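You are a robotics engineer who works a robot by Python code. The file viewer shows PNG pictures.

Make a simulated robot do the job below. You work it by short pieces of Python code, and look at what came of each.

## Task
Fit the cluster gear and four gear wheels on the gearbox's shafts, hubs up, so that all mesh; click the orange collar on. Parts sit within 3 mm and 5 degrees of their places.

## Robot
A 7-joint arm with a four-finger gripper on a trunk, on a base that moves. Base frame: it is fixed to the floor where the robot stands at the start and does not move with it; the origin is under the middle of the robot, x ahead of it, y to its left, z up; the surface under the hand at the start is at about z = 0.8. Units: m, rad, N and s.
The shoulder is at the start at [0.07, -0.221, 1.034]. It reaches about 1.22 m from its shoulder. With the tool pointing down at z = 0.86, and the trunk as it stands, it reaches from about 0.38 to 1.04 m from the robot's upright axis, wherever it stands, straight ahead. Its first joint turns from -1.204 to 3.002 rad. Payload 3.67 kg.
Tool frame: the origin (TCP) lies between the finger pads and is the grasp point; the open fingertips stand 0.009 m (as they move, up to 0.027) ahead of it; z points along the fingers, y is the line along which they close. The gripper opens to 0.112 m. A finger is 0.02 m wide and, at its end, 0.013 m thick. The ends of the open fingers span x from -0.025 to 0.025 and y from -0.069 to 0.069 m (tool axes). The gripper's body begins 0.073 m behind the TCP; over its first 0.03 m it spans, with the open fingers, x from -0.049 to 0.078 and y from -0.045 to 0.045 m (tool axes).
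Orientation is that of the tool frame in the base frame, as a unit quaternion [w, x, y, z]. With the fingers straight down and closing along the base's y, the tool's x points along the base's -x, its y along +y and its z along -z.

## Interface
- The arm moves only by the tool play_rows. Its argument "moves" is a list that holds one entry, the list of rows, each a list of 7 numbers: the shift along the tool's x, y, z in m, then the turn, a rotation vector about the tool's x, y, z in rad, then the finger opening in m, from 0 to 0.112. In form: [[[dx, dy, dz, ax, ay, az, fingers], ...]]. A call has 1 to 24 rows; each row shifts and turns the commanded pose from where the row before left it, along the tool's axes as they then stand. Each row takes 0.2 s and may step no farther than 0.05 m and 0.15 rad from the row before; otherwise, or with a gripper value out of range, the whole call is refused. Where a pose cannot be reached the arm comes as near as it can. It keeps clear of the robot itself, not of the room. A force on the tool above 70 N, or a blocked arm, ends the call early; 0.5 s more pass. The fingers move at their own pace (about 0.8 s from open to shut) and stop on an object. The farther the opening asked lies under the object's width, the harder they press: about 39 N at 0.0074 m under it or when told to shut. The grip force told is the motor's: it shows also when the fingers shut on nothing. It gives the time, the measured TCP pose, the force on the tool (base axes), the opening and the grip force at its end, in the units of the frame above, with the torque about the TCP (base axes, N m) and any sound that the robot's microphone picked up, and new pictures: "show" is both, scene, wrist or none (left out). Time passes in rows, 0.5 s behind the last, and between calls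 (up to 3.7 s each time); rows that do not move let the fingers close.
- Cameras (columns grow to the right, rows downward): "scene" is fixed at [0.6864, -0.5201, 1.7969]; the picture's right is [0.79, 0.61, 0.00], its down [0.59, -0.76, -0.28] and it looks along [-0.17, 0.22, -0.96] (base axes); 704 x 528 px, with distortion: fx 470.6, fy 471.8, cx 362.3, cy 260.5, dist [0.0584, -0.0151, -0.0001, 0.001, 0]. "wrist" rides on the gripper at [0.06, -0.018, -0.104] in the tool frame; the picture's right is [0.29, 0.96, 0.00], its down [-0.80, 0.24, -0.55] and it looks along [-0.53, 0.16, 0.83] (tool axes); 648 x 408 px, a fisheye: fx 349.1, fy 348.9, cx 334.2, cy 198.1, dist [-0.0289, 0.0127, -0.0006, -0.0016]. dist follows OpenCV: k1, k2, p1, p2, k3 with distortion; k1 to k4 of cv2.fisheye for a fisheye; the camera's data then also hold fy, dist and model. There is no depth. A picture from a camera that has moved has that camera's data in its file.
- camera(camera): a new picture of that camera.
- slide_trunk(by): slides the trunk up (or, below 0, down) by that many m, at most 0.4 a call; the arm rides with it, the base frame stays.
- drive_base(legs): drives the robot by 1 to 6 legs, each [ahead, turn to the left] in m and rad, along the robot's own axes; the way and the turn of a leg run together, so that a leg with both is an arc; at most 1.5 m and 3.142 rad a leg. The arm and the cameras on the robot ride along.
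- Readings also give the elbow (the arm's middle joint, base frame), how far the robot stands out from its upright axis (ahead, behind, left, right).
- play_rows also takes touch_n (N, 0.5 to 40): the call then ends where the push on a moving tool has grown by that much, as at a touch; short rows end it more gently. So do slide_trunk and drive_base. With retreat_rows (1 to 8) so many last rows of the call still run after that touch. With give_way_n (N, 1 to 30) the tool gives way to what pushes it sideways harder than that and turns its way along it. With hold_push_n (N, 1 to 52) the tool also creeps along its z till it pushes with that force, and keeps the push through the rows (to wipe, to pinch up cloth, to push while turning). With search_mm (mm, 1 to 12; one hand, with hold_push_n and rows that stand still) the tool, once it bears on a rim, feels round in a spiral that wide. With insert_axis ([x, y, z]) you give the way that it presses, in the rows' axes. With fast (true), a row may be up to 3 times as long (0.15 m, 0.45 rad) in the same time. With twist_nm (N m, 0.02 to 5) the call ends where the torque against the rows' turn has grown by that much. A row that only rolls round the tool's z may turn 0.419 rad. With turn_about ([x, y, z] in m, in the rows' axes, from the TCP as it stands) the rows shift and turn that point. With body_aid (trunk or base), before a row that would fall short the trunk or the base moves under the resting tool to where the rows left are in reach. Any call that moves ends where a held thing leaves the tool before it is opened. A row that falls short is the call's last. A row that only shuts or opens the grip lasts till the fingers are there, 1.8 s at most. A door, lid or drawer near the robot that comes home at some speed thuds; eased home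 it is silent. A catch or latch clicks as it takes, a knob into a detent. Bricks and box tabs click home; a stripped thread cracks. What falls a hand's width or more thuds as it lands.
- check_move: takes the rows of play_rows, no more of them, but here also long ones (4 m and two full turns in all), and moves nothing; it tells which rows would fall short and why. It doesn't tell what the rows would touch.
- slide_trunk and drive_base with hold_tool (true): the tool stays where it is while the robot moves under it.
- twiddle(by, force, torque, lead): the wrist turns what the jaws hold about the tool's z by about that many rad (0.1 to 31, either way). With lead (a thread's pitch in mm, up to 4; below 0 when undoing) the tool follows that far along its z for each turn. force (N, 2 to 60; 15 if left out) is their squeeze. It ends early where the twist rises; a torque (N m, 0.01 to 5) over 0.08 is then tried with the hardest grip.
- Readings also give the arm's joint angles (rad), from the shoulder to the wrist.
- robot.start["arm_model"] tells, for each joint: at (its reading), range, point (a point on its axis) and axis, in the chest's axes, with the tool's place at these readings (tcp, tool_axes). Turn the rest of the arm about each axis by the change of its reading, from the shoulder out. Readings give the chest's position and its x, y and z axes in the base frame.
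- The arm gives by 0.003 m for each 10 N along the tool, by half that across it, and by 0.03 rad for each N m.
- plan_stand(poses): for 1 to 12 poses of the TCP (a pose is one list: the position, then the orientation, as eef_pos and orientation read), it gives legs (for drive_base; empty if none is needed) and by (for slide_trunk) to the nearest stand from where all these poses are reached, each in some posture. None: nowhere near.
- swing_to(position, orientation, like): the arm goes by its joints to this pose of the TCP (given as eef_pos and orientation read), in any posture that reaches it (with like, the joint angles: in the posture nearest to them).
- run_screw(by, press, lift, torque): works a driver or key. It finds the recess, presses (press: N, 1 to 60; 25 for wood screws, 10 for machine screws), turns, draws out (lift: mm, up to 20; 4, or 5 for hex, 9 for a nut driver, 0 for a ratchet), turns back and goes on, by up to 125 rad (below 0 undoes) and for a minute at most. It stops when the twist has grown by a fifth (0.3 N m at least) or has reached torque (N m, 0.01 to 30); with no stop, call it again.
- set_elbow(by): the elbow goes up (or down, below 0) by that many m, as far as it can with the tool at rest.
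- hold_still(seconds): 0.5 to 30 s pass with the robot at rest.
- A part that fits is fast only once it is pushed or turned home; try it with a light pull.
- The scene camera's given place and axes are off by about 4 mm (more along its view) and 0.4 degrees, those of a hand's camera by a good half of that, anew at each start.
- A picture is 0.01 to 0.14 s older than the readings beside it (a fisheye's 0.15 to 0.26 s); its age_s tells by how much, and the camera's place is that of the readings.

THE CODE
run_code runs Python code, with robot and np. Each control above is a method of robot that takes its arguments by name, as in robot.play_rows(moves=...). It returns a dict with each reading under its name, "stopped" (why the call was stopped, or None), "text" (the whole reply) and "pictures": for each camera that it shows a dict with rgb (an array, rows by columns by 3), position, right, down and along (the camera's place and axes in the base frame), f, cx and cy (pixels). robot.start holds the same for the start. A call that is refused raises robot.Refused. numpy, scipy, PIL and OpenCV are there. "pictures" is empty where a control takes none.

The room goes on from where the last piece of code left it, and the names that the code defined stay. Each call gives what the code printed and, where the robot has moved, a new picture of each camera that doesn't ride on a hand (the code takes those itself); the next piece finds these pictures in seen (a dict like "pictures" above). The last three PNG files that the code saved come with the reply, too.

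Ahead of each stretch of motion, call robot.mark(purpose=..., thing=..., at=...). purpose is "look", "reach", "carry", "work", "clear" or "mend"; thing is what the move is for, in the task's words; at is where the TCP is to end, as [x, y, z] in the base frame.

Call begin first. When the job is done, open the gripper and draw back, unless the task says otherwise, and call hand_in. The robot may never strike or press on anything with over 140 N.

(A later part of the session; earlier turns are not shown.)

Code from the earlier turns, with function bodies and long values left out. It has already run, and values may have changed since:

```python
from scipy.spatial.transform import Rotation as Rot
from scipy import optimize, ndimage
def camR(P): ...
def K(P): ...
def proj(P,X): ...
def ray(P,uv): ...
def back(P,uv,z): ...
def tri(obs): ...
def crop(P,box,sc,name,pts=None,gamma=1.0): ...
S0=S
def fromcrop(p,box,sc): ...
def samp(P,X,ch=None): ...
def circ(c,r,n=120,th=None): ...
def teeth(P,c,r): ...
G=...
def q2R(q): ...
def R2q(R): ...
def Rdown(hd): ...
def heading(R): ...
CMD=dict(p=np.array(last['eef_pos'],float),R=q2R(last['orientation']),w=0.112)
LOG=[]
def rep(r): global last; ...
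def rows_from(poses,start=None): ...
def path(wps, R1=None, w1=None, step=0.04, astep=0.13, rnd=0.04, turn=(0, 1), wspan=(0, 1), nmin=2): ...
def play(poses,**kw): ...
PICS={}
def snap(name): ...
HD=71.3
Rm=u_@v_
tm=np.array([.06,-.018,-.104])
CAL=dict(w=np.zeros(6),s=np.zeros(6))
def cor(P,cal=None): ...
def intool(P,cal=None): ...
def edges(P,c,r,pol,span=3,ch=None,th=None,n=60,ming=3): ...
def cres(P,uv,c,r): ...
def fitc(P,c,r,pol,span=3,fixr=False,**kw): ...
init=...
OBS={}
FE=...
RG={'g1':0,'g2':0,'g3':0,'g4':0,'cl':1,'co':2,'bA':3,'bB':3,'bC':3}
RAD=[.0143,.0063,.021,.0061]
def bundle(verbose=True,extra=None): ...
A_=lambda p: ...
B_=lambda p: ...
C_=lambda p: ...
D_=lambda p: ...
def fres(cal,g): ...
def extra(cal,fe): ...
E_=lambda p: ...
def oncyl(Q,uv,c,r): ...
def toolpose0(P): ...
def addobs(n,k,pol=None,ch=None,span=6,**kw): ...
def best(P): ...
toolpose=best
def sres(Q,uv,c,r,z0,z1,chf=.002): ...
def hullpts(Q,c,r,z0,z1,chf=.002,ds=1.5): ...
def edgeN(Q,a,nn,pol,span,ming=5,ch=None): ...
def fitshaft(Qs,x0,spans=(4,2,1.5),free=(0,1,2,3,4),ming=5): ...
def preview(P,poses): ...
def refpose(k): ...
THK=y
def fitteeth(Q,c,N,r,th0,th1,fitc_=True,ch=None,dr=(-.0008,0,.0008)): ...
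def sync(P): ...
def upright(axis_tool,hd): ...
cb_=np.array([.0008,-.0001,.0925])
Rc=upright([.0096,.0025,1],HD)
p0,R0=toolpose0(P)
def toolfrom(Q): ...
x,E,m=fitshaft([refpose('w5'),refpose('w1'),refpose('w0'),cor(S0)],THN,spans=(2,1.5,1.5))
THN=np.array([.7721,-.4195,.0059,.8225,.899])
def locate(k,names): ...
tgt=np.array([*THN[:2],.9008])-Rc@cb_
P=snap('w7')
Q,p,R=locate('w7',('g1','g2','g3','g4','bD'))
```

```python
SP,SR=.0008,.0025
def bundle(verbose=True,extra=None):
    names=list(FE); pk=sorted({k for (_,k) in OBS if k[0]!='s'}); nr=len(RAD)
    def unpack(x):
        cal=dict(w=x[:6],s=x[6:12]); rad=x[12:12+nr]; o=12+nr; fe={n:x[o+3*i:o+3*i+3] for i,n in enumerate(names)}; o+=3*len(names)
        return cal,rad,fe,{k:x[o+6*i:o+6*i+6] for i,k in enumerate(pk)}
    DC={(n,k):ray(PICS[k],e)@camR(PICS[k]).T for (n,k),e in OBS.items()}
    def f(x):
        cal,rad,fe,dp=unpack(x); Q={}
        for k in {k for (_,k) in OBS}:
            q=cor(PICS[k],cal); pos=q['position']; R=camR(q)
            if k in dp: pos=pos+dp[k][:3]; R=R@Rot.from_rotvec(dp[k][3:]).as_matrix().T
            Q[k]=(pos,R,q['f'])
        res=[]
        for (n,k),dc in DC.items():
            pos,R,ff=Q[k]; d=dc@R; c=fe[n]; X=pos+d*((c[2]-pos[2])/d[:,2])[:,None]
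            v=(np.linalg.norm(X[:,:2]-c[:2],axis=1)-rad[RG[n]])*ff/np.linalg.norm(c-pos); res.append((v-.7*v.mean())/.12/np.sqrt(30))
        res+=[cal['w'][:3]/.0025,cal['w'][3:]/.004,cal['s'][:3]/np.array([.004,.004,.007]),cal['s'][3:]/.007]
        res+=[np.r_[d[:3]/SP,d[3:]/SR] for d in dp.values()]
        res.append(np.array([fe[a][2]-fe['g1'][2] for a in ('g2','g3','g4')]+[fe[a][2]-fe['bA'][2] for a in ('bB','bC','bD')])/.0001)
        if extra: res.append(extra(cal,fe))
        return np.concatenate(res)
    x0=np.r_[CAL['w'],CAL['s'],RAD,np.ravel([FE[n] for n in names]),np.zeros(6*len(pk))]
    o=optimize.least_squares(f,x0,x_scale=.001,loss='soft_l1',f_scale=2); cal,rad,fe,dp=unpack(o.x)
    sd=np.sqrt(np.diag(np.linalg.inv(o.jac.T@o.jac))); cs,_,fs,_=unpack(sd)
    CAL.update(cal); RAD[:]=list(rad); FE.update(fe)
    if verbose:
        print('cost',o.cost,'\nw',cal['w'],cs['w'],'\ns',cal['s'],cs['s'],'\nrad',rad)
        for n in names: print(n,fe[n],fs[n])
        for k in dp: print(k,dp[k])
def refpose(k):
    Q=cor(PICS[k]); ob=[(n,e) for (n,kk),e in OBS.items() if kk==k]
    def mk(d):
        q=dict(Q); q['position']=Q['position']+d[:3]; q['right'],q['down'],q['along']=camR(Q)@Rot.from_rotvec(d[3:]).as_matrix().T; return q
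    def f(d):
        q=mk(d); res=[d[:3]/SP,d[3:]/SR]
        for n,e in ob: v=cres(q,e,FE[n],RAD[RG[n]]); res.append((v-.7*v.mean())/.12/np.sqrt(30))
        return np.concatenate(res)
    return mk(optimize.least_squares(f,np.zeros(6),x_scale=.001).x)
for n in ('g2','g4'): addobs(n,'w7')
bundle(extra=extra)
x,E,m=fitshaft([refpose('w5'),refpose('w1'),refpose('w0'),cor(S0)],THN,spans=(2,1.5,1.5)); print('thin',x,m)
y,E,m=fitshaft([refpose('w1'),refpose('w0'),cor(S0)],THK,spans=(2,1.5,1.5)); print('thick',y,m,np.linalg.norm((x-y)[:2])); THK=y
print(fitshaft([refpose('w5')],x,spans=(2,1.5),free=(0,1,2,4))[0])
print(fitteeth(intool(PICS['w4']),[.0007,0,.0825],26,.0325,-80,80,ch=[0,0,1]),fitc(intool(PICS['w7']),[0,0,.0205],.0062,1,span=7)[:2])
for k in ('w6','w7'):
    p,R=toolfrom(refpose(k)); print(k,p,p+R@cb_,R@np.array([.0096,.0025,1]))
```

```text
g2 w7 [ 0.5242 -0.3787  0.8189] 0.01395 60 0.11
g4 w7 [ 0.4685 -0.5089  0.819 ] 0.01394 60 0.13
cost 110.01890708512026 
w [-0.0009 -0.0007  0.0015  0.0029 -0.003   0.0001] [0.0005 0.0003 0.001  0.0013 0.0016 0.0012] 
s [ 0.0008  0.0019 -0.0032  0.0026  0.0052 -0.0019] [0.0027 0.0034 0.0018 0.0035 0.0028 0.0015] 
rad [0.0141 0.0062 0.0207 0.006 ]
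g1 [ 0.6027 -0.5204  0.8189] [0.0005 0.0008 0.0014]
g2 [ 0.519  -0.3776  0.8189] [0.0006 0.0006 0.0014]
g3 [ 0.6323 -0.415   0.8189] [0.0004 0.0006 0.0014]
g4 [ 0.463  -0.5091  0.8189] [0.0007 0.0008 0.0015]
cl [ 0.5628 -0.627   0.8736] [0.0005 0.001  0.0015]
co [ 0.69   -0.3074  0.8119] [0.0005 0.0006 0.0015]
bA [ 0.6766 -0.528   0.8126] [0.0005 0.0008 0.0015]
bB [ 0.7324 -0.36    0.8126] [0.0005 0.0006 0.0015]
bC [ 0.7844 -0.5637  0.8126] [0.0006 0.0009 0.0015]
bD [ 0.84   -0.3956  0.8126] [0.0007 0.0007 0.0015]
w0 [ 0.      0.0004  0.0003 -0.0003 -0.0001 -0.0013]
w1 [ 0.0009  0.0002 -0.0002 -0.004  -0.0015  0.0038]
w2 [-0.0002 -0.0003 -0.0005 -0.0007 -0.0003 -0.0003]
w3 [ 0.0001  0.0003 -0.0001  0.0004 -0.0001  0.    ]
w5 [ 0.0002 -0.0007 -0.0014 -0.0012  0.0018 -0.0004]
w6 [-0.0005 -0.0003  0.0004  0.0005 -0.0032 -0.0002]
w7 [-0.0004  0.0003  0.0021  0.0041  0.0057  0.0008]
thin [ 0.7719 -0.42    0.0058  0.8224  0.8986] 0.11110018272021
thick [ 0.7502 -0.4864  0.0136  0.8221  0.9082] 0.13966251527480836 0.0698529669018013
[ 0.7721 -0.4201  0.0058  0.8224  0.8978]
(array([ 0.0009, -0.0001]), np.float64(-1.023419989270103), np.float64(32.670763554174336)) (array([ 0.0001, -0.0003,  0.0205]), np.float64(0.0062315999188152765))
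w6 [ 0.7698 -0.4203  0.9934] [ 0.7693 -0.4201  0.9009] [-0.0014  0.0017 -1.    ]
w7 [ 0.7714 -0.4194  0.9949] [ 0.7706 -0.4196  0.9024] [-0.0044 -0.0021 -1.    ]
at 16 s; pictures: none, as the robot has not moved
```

```python
THN=np.array([.7720,-.4200,.0059,.8223,.8985])
CMD.update(p=p,R=R)
b=p+np.array([.0014,-.0004,0])
ps=[(b-[0,0,dz],R,.013) for dz in (.0005,.0015,.003,.0045,.006,.008,.011,.015,.020)]
r=play(ps,touch_n=8)
P=snap('w8'); Q,p,R=locate('w8',('g1','g2','g3','g4','bD')); print(p+R@cb_,R@np.array([.0096,.0025,1]))
```

```text
t 17.7 pos [ 0.7738 -0.4227  0.9762] hd 71.20 zax [-0.0051 -0.0135 -0.9999] F [0.3, -0.3, -6.4] T [0.02, 0.0, -0.01] w 0.0209 gf 38.9 stop None
  > joints allow a turn about the tool's z of: [1.92, -5.411]
   meas-cmd [ 0.001  -0.0029  0.0013]
w8 used ['g1', 'g2', 'g3', 'g4', 'bD'] [ 0.7736 -0.4205  0.9771] hd 71.26 [-0.007  -0.0129 -0.9999]
[ 0.7731 -0.4209  0.8846] [-0.0015 -0.0047 -1.    ]
at 18 s; pictures: scene, w.png
```

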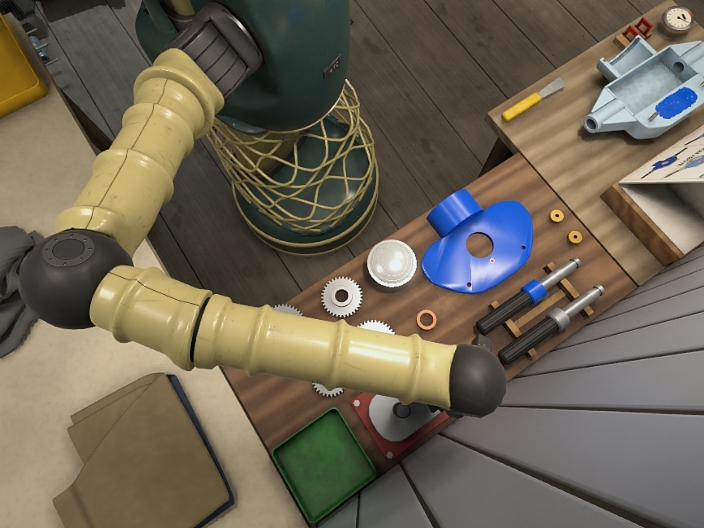

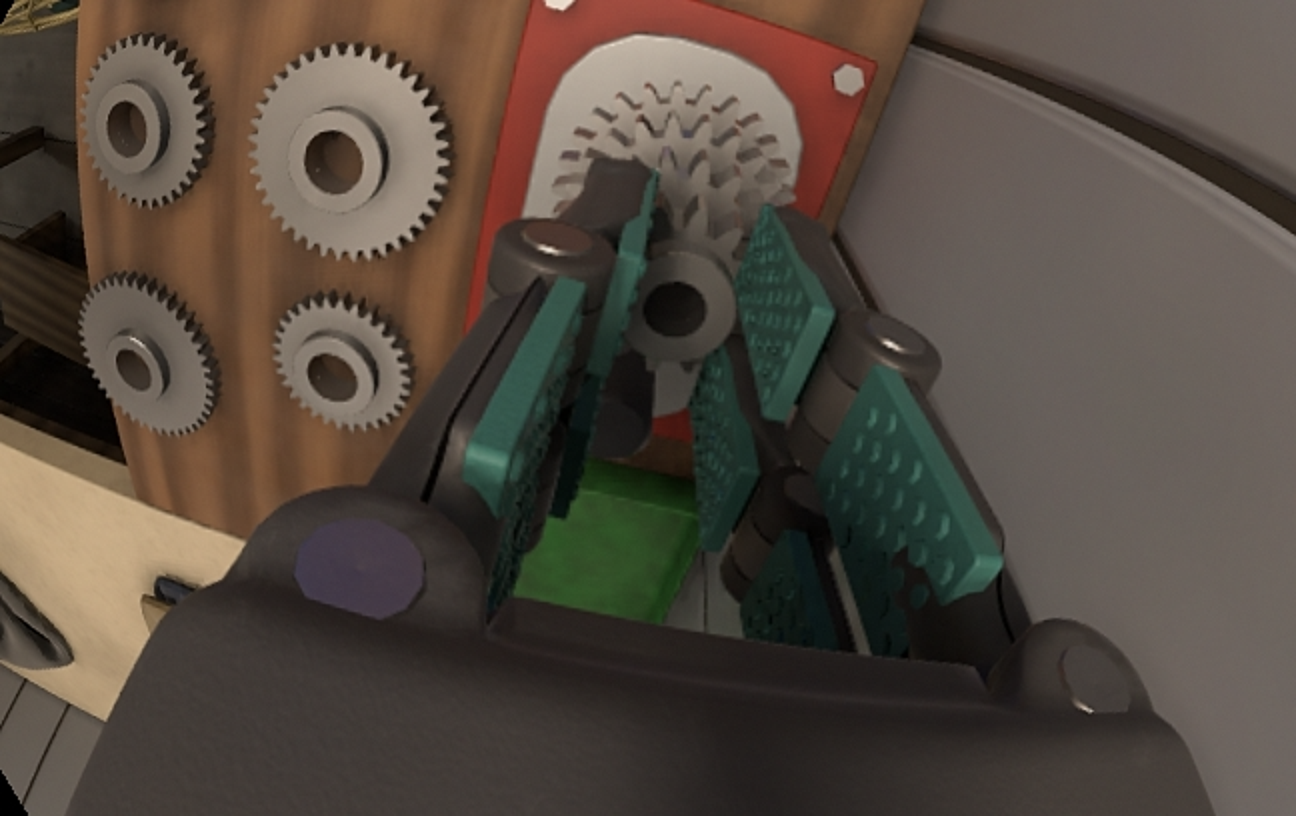

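```python
CMD.update(p=p,R=R)
zs=[.970,.960,.950,.940,.930,.922,.9185,.9165,.915,.9135,.912,.911]
ps=[(np.array([*(p[:2]+np.array([-.0009,.0008])*min(1,(i+1)/3)),z]),R,.013) for i,z in enumerate(zs)]
r=play(ps,touch_n=10)
P=snap('w9'); Q,p,R=locate('w9',('g1','g2','g3','g4','bD')); print(p+R@cb_)
```

```text
t 21.4 pos [ 0.7738 -0.4205  0.9157] hd 71.45 zax [ 0.0026 -0.0105 -0.9999] F [0.2, -0.4, -3.5] T [0.02, -0.03, -0.03] w 0.0209 gf 38.1 stop stopped in row 11: the force on the tool changed by as much as was asked; the commanded pose now lies on the row's line, as far along as the tool got
  > joints allow a turn about the tool's z of: [1.92, -5.411]
  > stopped in row 11: the force on the tool changed by as much as was asked; the commanded pose now lies on the row's line, as far along as the tool got
w9 used ['g1', 'g2', 'g3', 'g4', 'bD'] [ 0.7721 -0.4198  0.9167] hd 71.53 [ 0.0009 -0.0101 -0.9999]
[ 0.7724 -0.4199  0.8242]
at 21 s; pictures: scene, w.png
```

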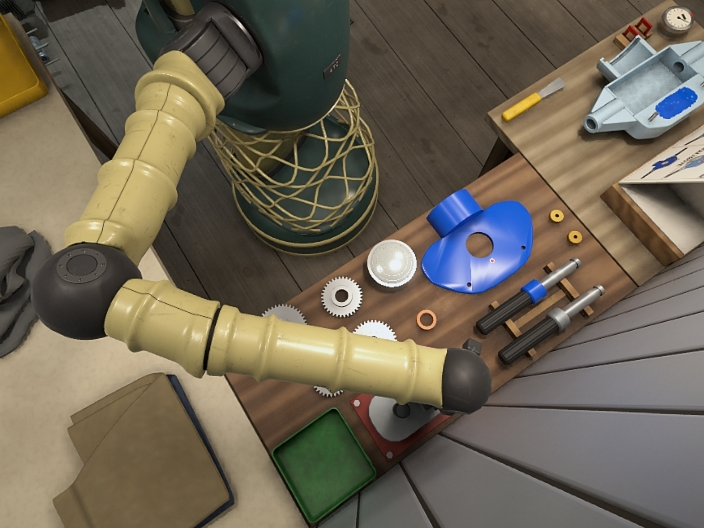

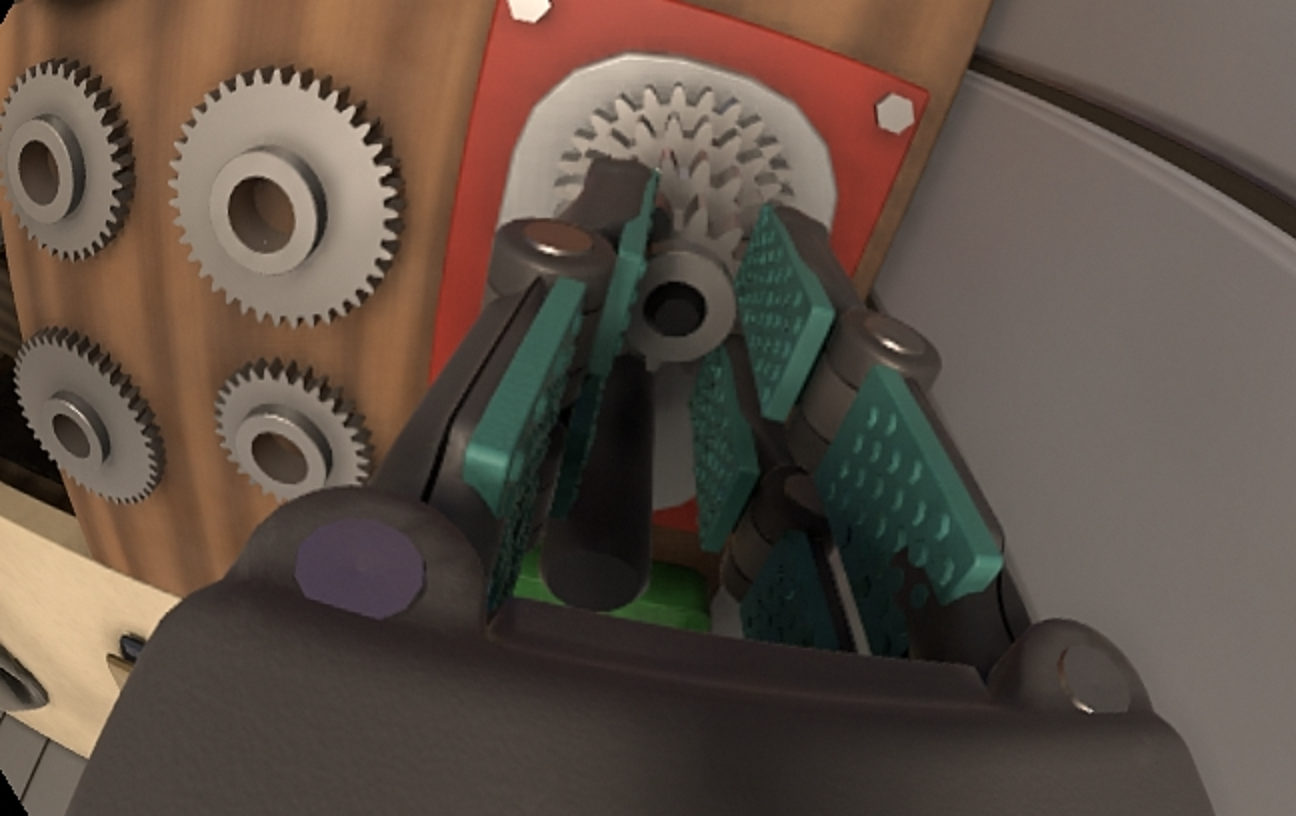

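```python
CMD.update(p=p,R=R)
robot.mark(purpose='clear',thing='cluster gear',at=[0.772,-0.42,0.96])
r=play([(p,R,.040),(p,R,.048)])
robot.mark(purpose='reach',thing='smallest gear wheel',at=[0.6027,-0.5204,0.8405])
g=FE['g1']
r=play(path([[p[0],p[1],.97],[g[0],g[1],.93],[g[0],g[1],.853]],R1=Rdown(HD),w1=.064,step=.035,rnd=.04,wspan=(0,.3)))
P=snap('w10'); Q,p,R=locate('w10',('g1','g2','g3','g4','bA','bC')); T=intool(P)
print(fitc(T,R.T@(FE['g1']-p),RAD[0],1,span=5)[:2],r['elbow'])
S1=robot.camera(camera='scene')['pictures']['scene']
```

```text
t 22.3 pos [ 0.774  -0.42    0.9158] hd 71.45 zax [ 0.0014 -0.0088 -1.    ] F [-0.9, 0.3, 0.5] T [0.0, 0.01, 0.01] w 0.0475 gf 0.1 stop None
  > mean force: [0.0, -0.26, -0.72]
  > joints allow a turn about the tool's z of: [1.92, -5.411]
   meas-cmd [ 0.0019 -0.0002 -0.0009]
t 24.8 pos [ 0.6007 -0.5209  0.8531] hd 71.29 zax [-0.0032 -0.0023 -1.    ] F [0.4, -0.2, 0.2] T [0.02, 0.0, 0.02] w 0.0645 gf 0.0 stop None
  > joints allow a turn about the tool's z of: [0.524, -5.411]
   meas-cmd [-0.002  -0.0005  0.0001]
w10 used ['g1', 'g4', 'bC'] [ 0.5996 -0.5202  0.8552] hd 71.22 [-0.0038 -0.002  -1.    ]
(array([0.0009, 0.0031, 0.0363]), np.float64(0.014263188716450069)) [0.1655, -0.7232, 1.1185]
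at 25 s; pictures: scene, w.png
```

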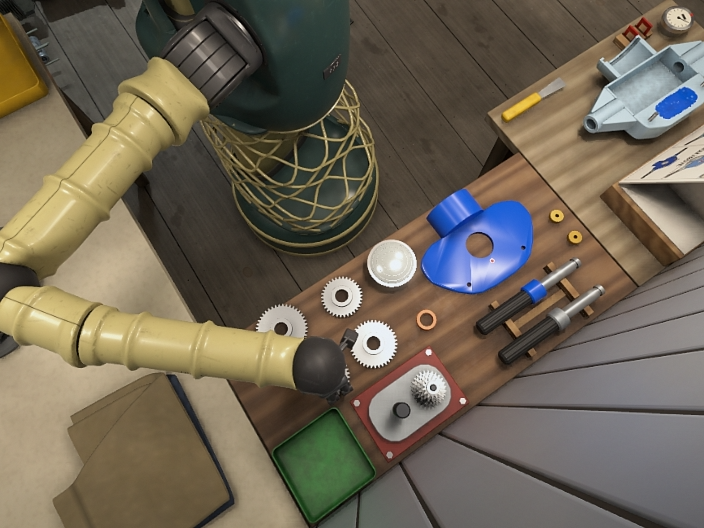

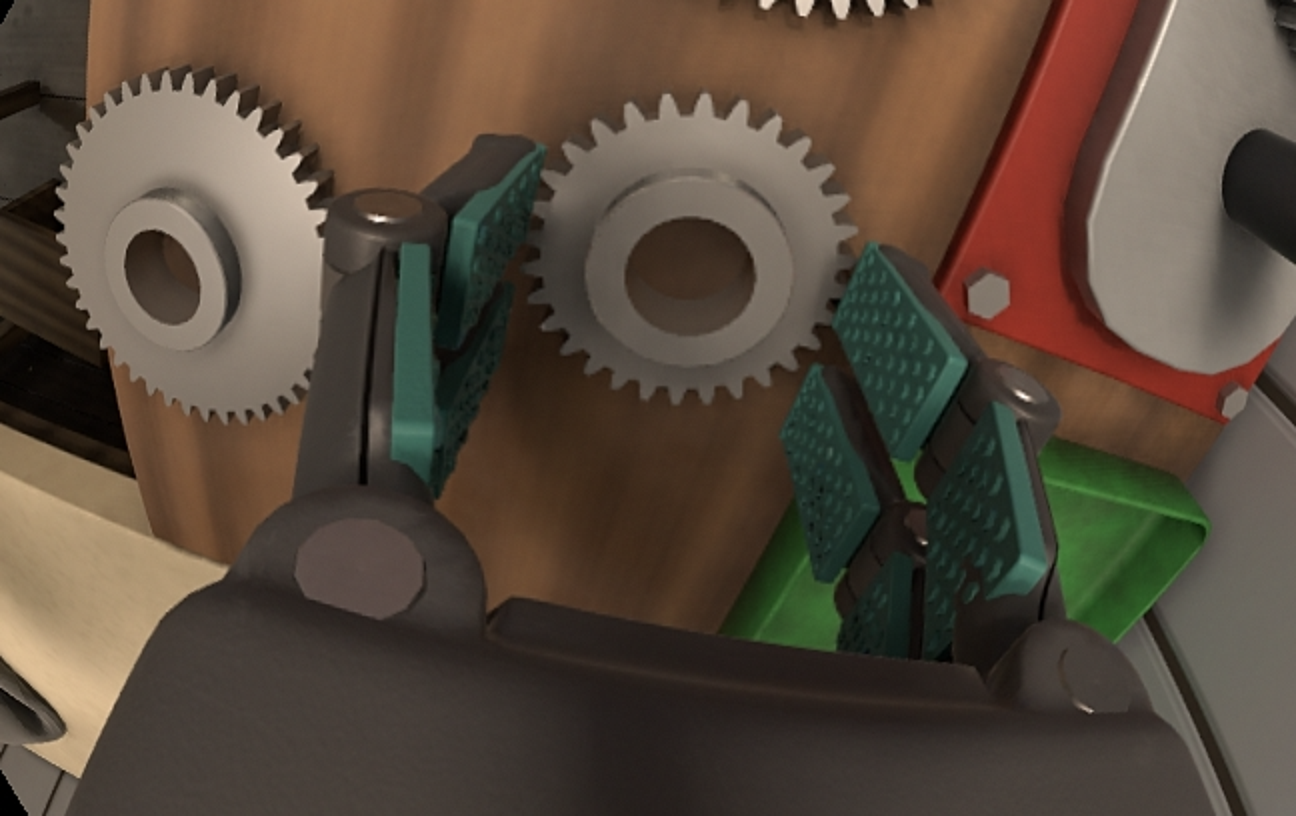

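```python
addobs('bA','w10')
bundle(extra=extra)
Q=refpose('w10'); p,R=toolfrom(Q); T=intool(P); ct=fitc(T,R.T@(FE['g1']-p),RAD[0],1,span=5); print(p,ct[:2])
for dz in (.006,.007,.008,.009,.010):
    print(dz,fitteeth(Q,FE['g1']-[0,0,dz],30,.0375,0,360,ch=[-.5,0,1]),FE['g1'])
pts=[np.vstack([proj(Q,circ(FE[n]-[0,0,dz],.023 if h else G[n][1],200)) for n in ('g1','g4')]) for dz,h in [(0,1),(.008,1),(.008,0),(.018,0)]]
crop(Q,(15,20,185,220),6,'a.png',pts); crop(Q,(250,35,440,215),6,'b.png',pts)
```

```text
bA w10 [ 0.6767 -0.5275  0.8126] 0.00583 60 0.3
cost 171.43991457538385 
w [-0.001  -0.0006  0.0016  0.003  -0.0032  0.0001] [0.0005 0.0002 0.001  0.0011 0.0014 0.0011] 
s [ 0.0007  0.0014 -0.0028  0.0025  0.0048 -0.0021] [0.0027 0.0033 0.0017 0.0034 0.0028 0.0014] 
rad [0.0142 0.0063 0.0208 0.006 ]
g1 [ 0.6028 -0.521   0.8175] [0.0004 0.0007 0.0013]
g2 [ 0.519  -0.3779  0.8175] [0.0005 0.0006 0.0013]
g3 [ 0.6325 -0.4154  0.8175] [0.0004 0.0006 0.0013]
g4 [ 0.463  -0.5096  0.8175] [0.0006 0.0007 0.0013]
cl [ 0.5629 -0.6277  0.8723] [0.0005 0.0009 0.0014]
co [ 0.6904 -0.3075  0.8105] [0.0004 0.0006 0.0014]
bA [ 0.6769 -0.5286  0.8112] [0.0004 0.0007 0.0013]
bB [ 0.7328 -0.3603  0.8112] [0.0004 0.0006 0.0013]
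bC [ 0.7849 -0.5643  0.8112] [0.0005 0.0008 0.0013]
bD [ 0.8407 -0.3959  0.8112] [0.0005 0.0006 0.0013]
w0 [ 0.      0.0006  0.0002  0.0002 -0.     -0.0012]
w1 [ 0.0009  0.0001 -0.0006 -0.0035 -0.0015  0.0037]
w10 [-0.0007  0.0002  0.0011 -0.0001  0.0009 -0.0016]
w2 [-0.0001 -0.0006 -0.0013 -0.0011 -0.0005 -0.0005]
w3 [ 0.0001  0.0002 -0.0001  0.0003 -0.0002  0.0001]
w5 [ 0.0003 -0.001  -0.002  -0.0009  0.001  -0.0005]
w6 [-0.0003 -0.0005 -0.0001  0.0007 -0.0041 -0.0002]
w7 [-0.0001  0.0001  0.0015  0.0043  0.0049  0.0008]
w8 [0.0005 0.001  0.0011 0.0001 0.0002 0.0012]
w9 [-0.0007 -0.      0.     -0.0006  0.0014  0.0006]
[ 0.5997 -0.5206  0.8542] (array([0.0007, 0.0031, 0.0367]), np.float64(0.014282444698973275))
0.006 (array([ 0.6027, -0.5196]), np.float64(-0.328455723111258), np.float64(15.085474302881805)) [ 0.6028 -0.521   0.8175]
0.007 (array([ 0.6027, -0.52  ]), np.float64(-0.3236425002448423), np.float64(16.107127752913154)) [ 0.6028 -0.521   0.8175]
0.008 (array([ 0.6028, -0.5204]), np.float64(-0.32390340716029326), np.float64(16.81483096550573)) [ 0.6028 -0.521   0.8175]
0.009 (array([ 0.6028, -0.5208]), np.float64(-0.32928213316525423), np.float64(17.30820115327458)) [ 0.6028 -0.521   0.8175]
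0.01 (array([ 0.6028, -0.5213]), np.float64(-0.3286714670565519), np.float64(17.711645198591796)) [ 0.6028 -0.521   0.8175]
at 25 s; pictures: a.png, b.png
```

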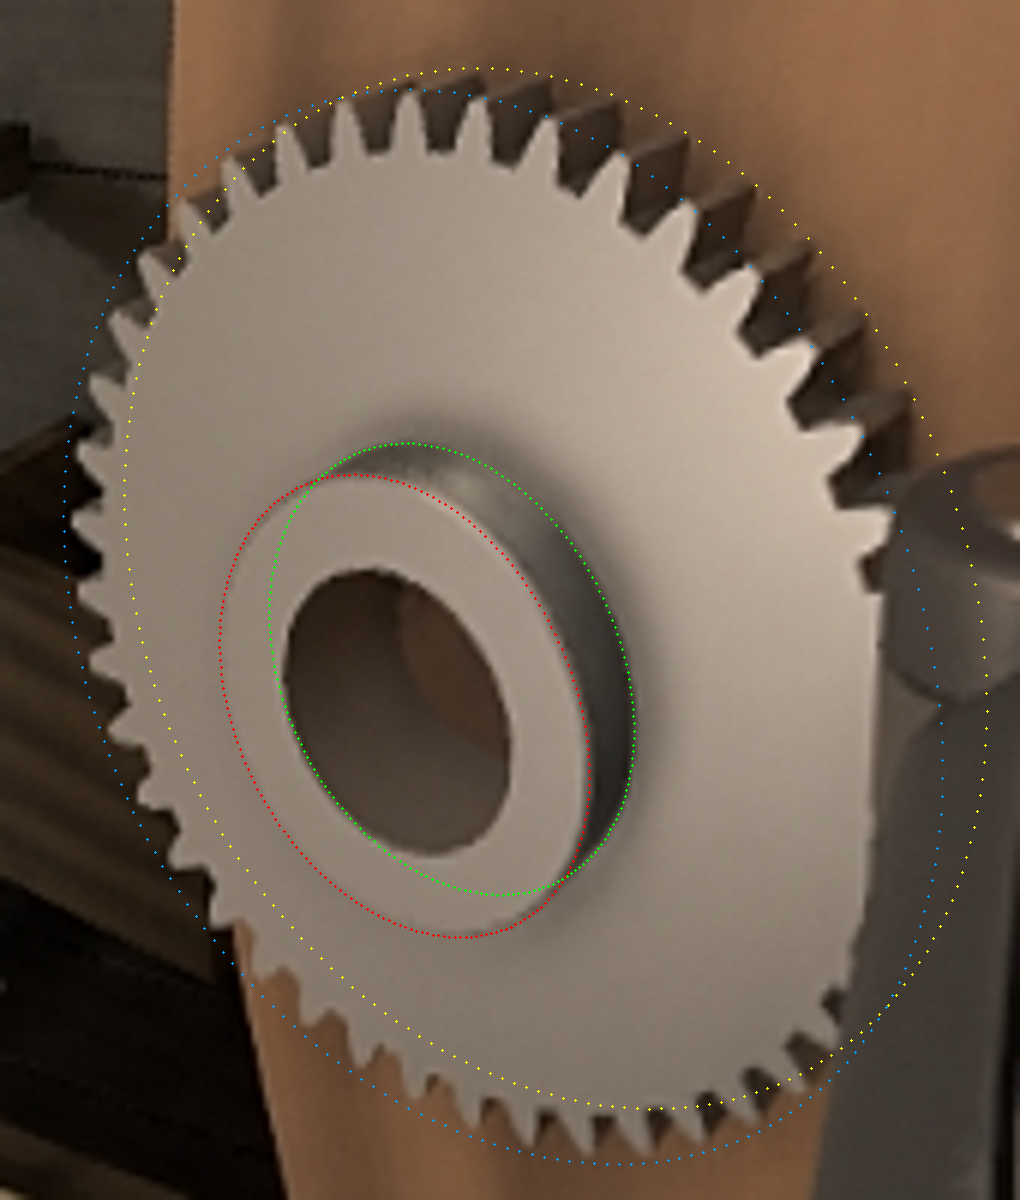

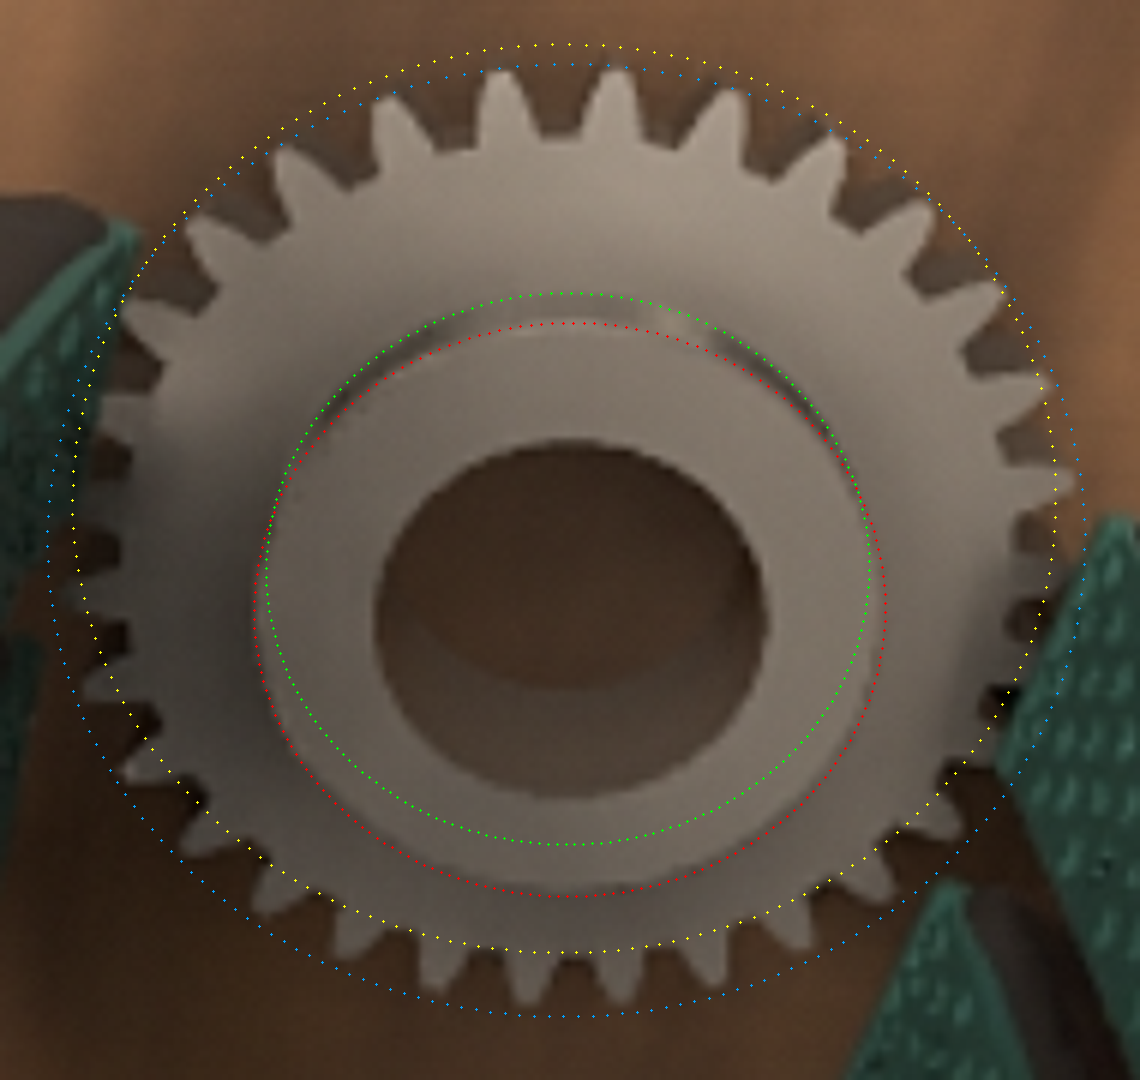

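```python
CMD.update(p=p,R=R)
tgt=p+R@ct[0]+[0,0,.0205]
ps=path([tgt],w1=.056,step=.008)
r=play(ps+[(tgt,R,.034),(tgt,R,.034),(tgt,R,.034)])
P=snap('w11'); T=intool(P)
for z in (.018,.020,.022): print(fitc(T,[0,0,z],.0142,1,span=7)[:2])
Q,p,R=locate('w11',('g4','bA','bC'))
```

```text
t 26.8 pos [ 0.6052 -0.5221  0.837 ] hd 71.29 zax [-0.0056  0.0009 -1.    ] F [-1.0, 0.4, 2.0] T [0.11, 0.15, 0.05] w 0.0435 gf 35.4 stop None
  > mean force: [-0.38, -0.16, 0.61]
  > joints allow a turn about the tool's z of: [0.524, -5.411]
   meas-cmd [ 0.0024 -0.0011 -0.001 ]
(array([ 0.0002, -0.0003,  0.018 ]), np.float64(0.014067409801563133))
(array([-0.0008, -0.    ,  0.02  ]), np.float64(0.014300562250093395))
(array([-0.0017,  0.0003,  0.022 ]), np.float64(0.014537317596958381))
w11 used ['g4', 'bC'] [ 0.6048 -0.5203  0.8373] hd 71.26 [-0.0045  0.002  -1.    ]
at 27 s; pictures: scene, w.png
```

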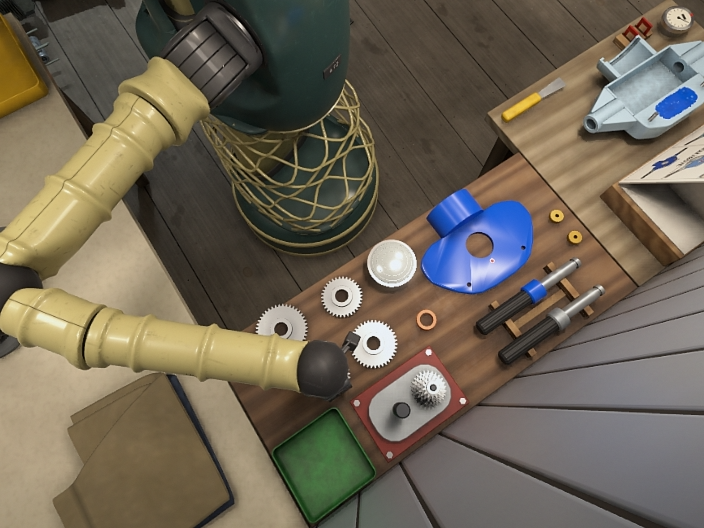

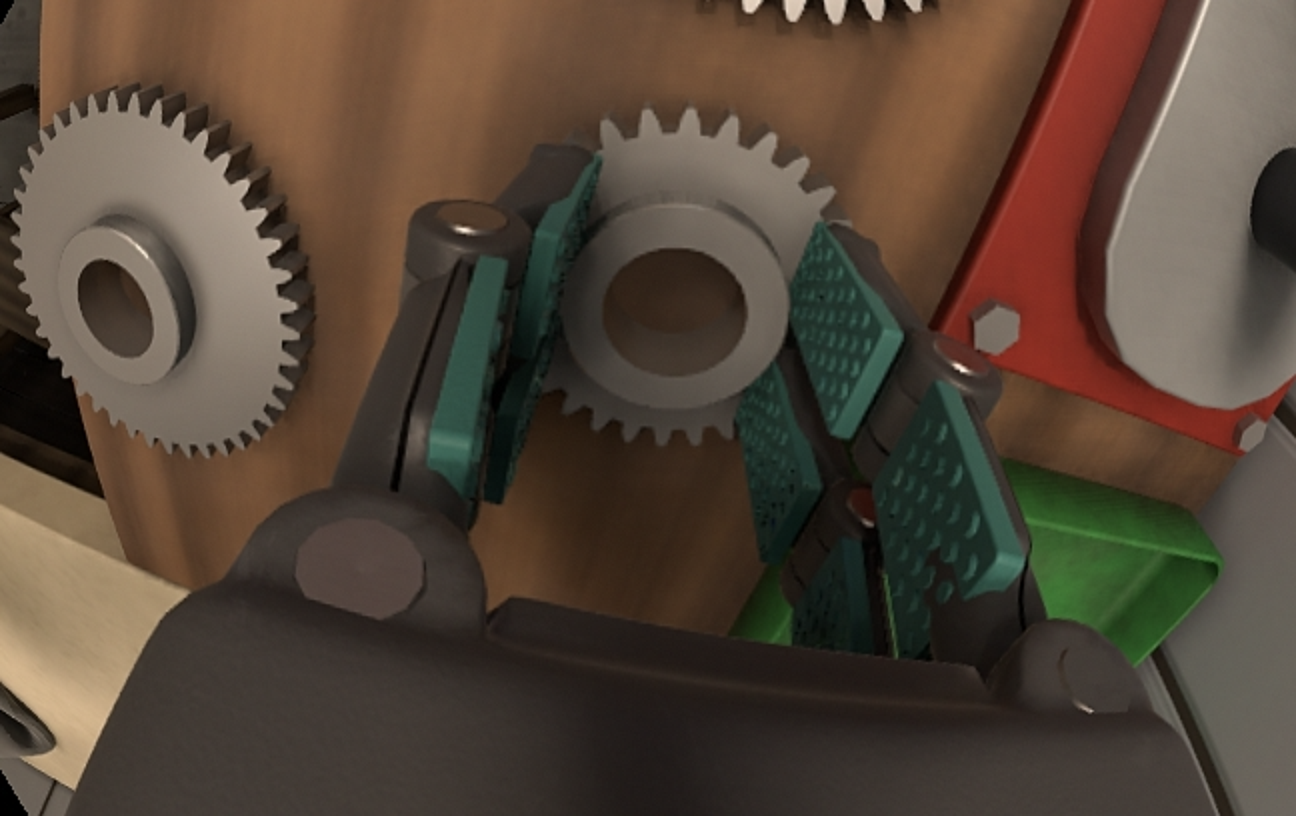

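```python
x,E,m=fitshaft([refpose('w5'),refpose('w1'),refpose('w0'),cor(S0)],THN,spans=(2,1.5,1.5)); print('thin',x,m); THN=x
y,E,m=fitshaft([refpose('w1'),refpose('w0'),cor(S0),refpose('w10')],THK,spans=(2,1.5,1.5)); print('thick',y,m,np.linalg.norm((x-y)[:2])); THK=y
PHI=np.degrees(np.arctan2(*(THN-THK)[1::-1])); print(PHI,np.degrees(np.arctan2(*(FE['bB']+FE['bD']-FE['bA']-FE['bC'])[1::-1])))
Q9=refpose('w9'); print(fitc(Q9,[*THN[:2],.894],.0063,1)[:2],toolfrom(Q9)[0])
print('cluster w9',fitteeth(Q9,[*THN[:2],THN[3]+.010],26,.0325,20,120))
PICS['s1']=S1; print('cluster scene',fitteeth(cor(S1),[*THN[:2],THN[3]+.010],26,.0325,0,360))
def wheel_in_tool(P,N,ch=[-.5,0,1]):
    T=intool(P); c,r_,_,_=fitc(T,[0,0,.0195],.0142,1,span=7); z=.0195+(.01425-r_)/.117; c=fitc(T,[c[0],c[1],z],.0142,1,span=4)[0]
    a=fitteeth(T,c+[0,0,.008],N,N*.00125,-30,35,fitc_=False,ch=ch); b=fitteeth(T,c+[0,0,.008],N,N*.00125,150,205,fitc_=False,ch=ch)
    print('wheel in tool',c,r_,a[1:],b[1:]); return c,a[1],b[1]
def meshhd(N,at,ac,near=HD):
    Nc=56-N; uc=(ac-PHI-180)*Nc/360; pw=360/N; aw=PHI+(.5-uc)*pw; hd=aw+at
    return hd+np.round((near-hd)/pw)*pw
cw,a1,a2=wheel_in_tool(PICS['w11'],30); print(meshhd(30,(a1+a2)/2,72.5))
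axw=R.T@np.array([0,0,-1.]); print(axw)
```

```text
thin [ 0.7724 -0.4204  0.0058  0.8211  0.8974] 0.11716116066704255
thick [ 0.7506 -0.4869  0.0137  0.8205  0.9071] 0.13534633882269925 0.06992030673947745
71.86914376066514 71.63992914629962
(array([ 0.7724, -0.4208,  0.894 ]), np.float64(0.0062702493478437454)) [ 0.7726 -0.42    0.916 ]
cluster w9 (array([ 0.7724, -0.4216]), np.float64(3.5717117933966103), np.float64(36.86328712681497))
cluster scene (array([ 0.7729, -0.42  ]), np.float64(3.467033489244497), np.float64(17.886385118035587))
wheel in tool [-0.0005 -0.0001  0.0196] 0.01424240968322297 (np.float64(-0.7115399501640085), np.float64(22.940524649152813)) (np.float64(-0.2586854655788098), np.float64(11.832297349320408))
76.8372889787035
[-0.0005  0.0049  1.    ]
at 27 s; pictures: none, as the robot has not moved
```

```python
PHI=71.75; AC=72.75
CMD.update(p=p,R=R)
hd=meshhd(30,(a1+a2)/2,AC); Rw=upright(axw*[.6,.6,1],hd); print(hd)
robot.mark(purpose='carry',thing='smallest gear wheel',at=[.7506,-.4869,.859])
bw=cw+[0,0,.018]; tgt=np.array([*THK[:2],THK[4]+.008])-Rw@bw
r=play(path([p+[0,0,.045],[tgt[0]-.085,tgt[1]-.02,.975],tgt+[0,0,.022],tgt],R1=Rw,step=.03,rnd=.04,turn=(.1,.8)))
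P=snap('w12'); Q,p,R=locate('w12',('g2','g3','g4','bA','bC','bD')); print(p+R@bw)
wheel_in_tool(P,30)
```

```text
76.3982206254619
t 29.5 pos [ 0.7529 -0.4854  0.9524] hd 76.35 zax [-0.0035 -0.0053 -1.    ] F [0.1, 0.7, -2.6] T [0.01, 0.03, 0.01] w 0.0435 gf 35.3 stop None
  > joints allow a turn about the tool's z of: [2.269, -5.236]
   meas-cmd [ 0.002   0.001  -0.0003]
numpy/_core/fromnumeric.py:3860: RuntimeWarning: Mean of empty slice.
  return _methods._mean(a, axis=axis, dtype=dtype,
numpy/_core/_methods.py:144: RuntimeWarning: invalid value encountered in scalar divide
  ret = ret.dtype.type(ret / rcount)
w12 used ['g4'] [ 0.7528 -0.4851  0.9527] hd 76.32 [-0.0044 -0.0042 -1.    ]
[ 0.7524 -0.4858  0.9151]
wheel in tool [-0.0006 -0.0001  0.0197] 0.014232020578178808 (np.float64(0.35903439754148475), np.float64(7.720881442750235)) (np.float64(-0.4054038521374584), np.float64(4.467948522225019))
at 29 s; pictures: scene, w.png
```

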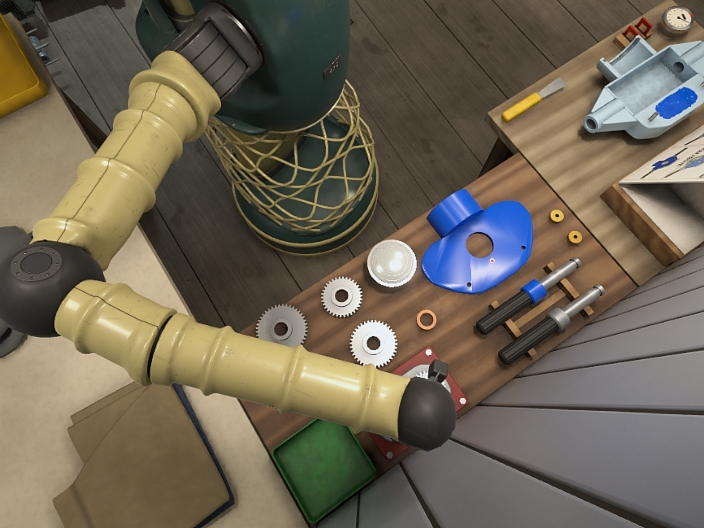

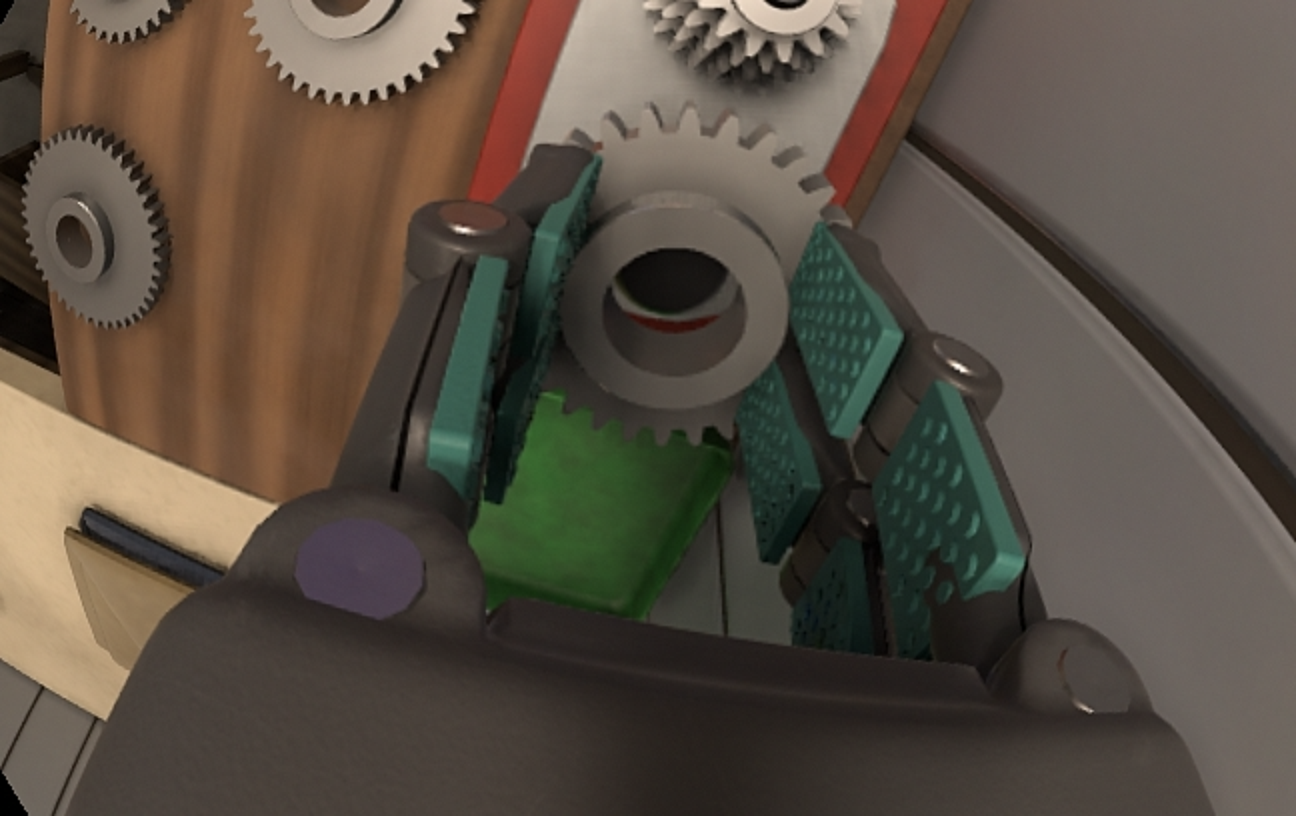

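```python
import warnings; warnings.filterwarnings('ignore')
def shaft_through_bore(Q,name='a.png'):
    x=THK.copy(); dirc=np.arctan2(*(x[:2]-Q['position'][:2])[::-1])
    for sp in (4,2.5,1.5):
        th=dirc+np.radians(np.linspace(-60,60,50)); e=edges(Q,np.array([x[0],x[1],x[4]-.002]),x[2],1,span=sp,th=th,ming=3)
        o=optimize.least_squares(lambda c:sres(Q,e,c,*x[2:]),x[:2],x_scale=.001,loss='cauchy',f_scale=.3); x[:2]=o.x
    c,r_,e2,m=fitc(Q,[*(THN[:2]+x[:2]-THK[:2]),.8935],.013,-1,span=3,fixr=True,th=np.radians(np.linspace(200,330,40)))
    print('thick seen',x[:2],x[:2]-THK[:2],np.median(abs(o.fun)),len(e),' cluster hub seen',c[:2]-THN[:2],m,len(e2))
    crop(Q,(280,0,440,200),6,name,[e,e2,proj(Q,circ([x[0],x[1],x[4]-.002],x[2],60))],gamma=.7); return x[:2]
sx=shaft_through_bore(Q); print('offset',sx-(p+R@bw)[:2])
```

```text
thick seen [ 0.7511 -0.4862] [0.0004 0.0007] 0.3382229074748856 50  cluster hub seen [0.0009 0.0015] 0.31643119474454784 35
offset [-0.0013 -0.0004]
at 29 s; pictures: a.png
```

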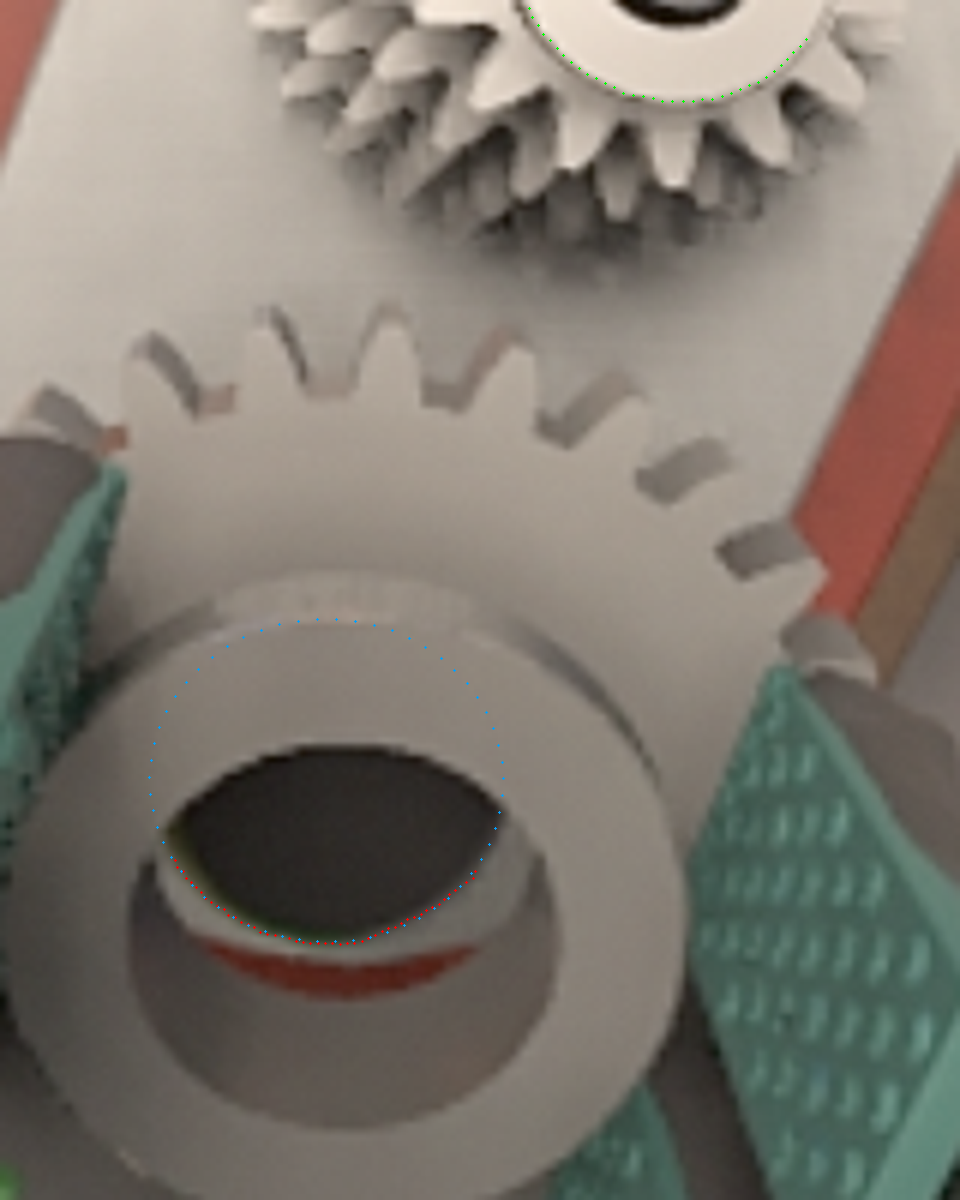

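```python
CMD.update(p=p,R=R); b=p+np.array([-.0012,-.0002,0])
ps=[(b-[0,0,dz],R,.034) for dz in (.002,.005,.007,.009,.011,.014,.018,.024,.032)]
r=play(ps,touch_n=10)
P=snap('w13'); Q,p,R=locate('w13',('g3','g4')); print(p+R@bw)
```

```text
t 31.9 pos [ 0.751  -0.4863  0.9213] hd 76.35 zax [-0.0035 -0.0053 -1.    ] F [0.3, -0.2, -2.6] T [0.03, -0.01, -0.01] w 0.0435 gf 35.2 stop None
  > joints allow a turn about the tool's z of: [2.269, -5.236]
   meas-cmd [-0.0006 -0.001   0.0006]
w13 used ['g4'] [ 0.7507 -0.4862  0.9213] hd 76.27 [-0.0043 -0.0038 -1.    ]
[ 0.7503 -0.4869  0.8838]
at 32 s; pictures: scene, w.png
```

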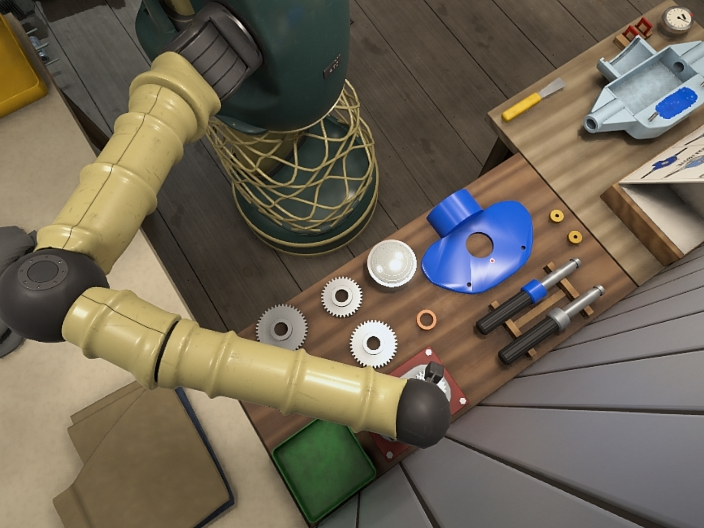

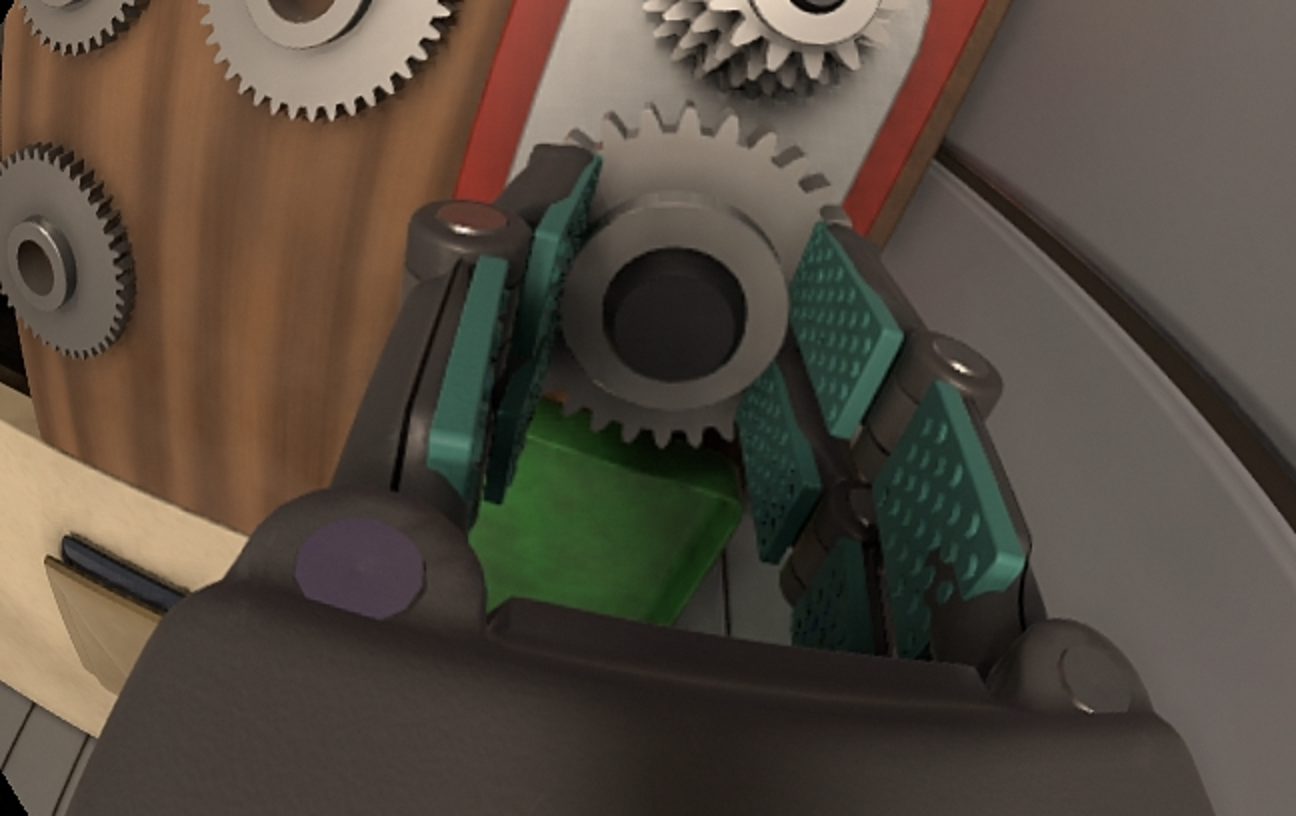

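```python
CMD.update(p=p,R=R)
zs=[.913,.903,.893,.883,.874,.871,.868,.865,.862,.860,.8585,.857,.8555,.854]
r=play([(np.array([p[0],p[1],z]),R,.034) for z in zs],touch_n=10)
P=snap('w14'); Q,p,R=locate('w14',('g3','g4')); print(p+R@bw)
```

```text
t 36.1 pos [ 0.7514 -0.4878  0.8603] hd 76.35 zax [-0.0035 -0.0053 -1.    ] F [-0.9, -0.4, -0.7] T [0.05, -0.01, 0.0] w 0.0431 gf 35.1 stop stopped in row 14: the force on the tool changed by as much as was asked; the commanded pose now lies on the row's line, as far along as the tool got
  > joints allow a turn about the tool's z of: [2.269, -5.236]
  > stopped in row 14: the force on the tool changed by as much as was asked; the commanded pose now lies on the row's line, as far along as the tool got
w14 used [] [ 0.7519 -0.4874  0.8595] hd 76.32 [-0.0026 -0.004  -1.    ]
[ 0.7515 -0.488   0.8219]
at 36 s; pictures: scene, w.png
```

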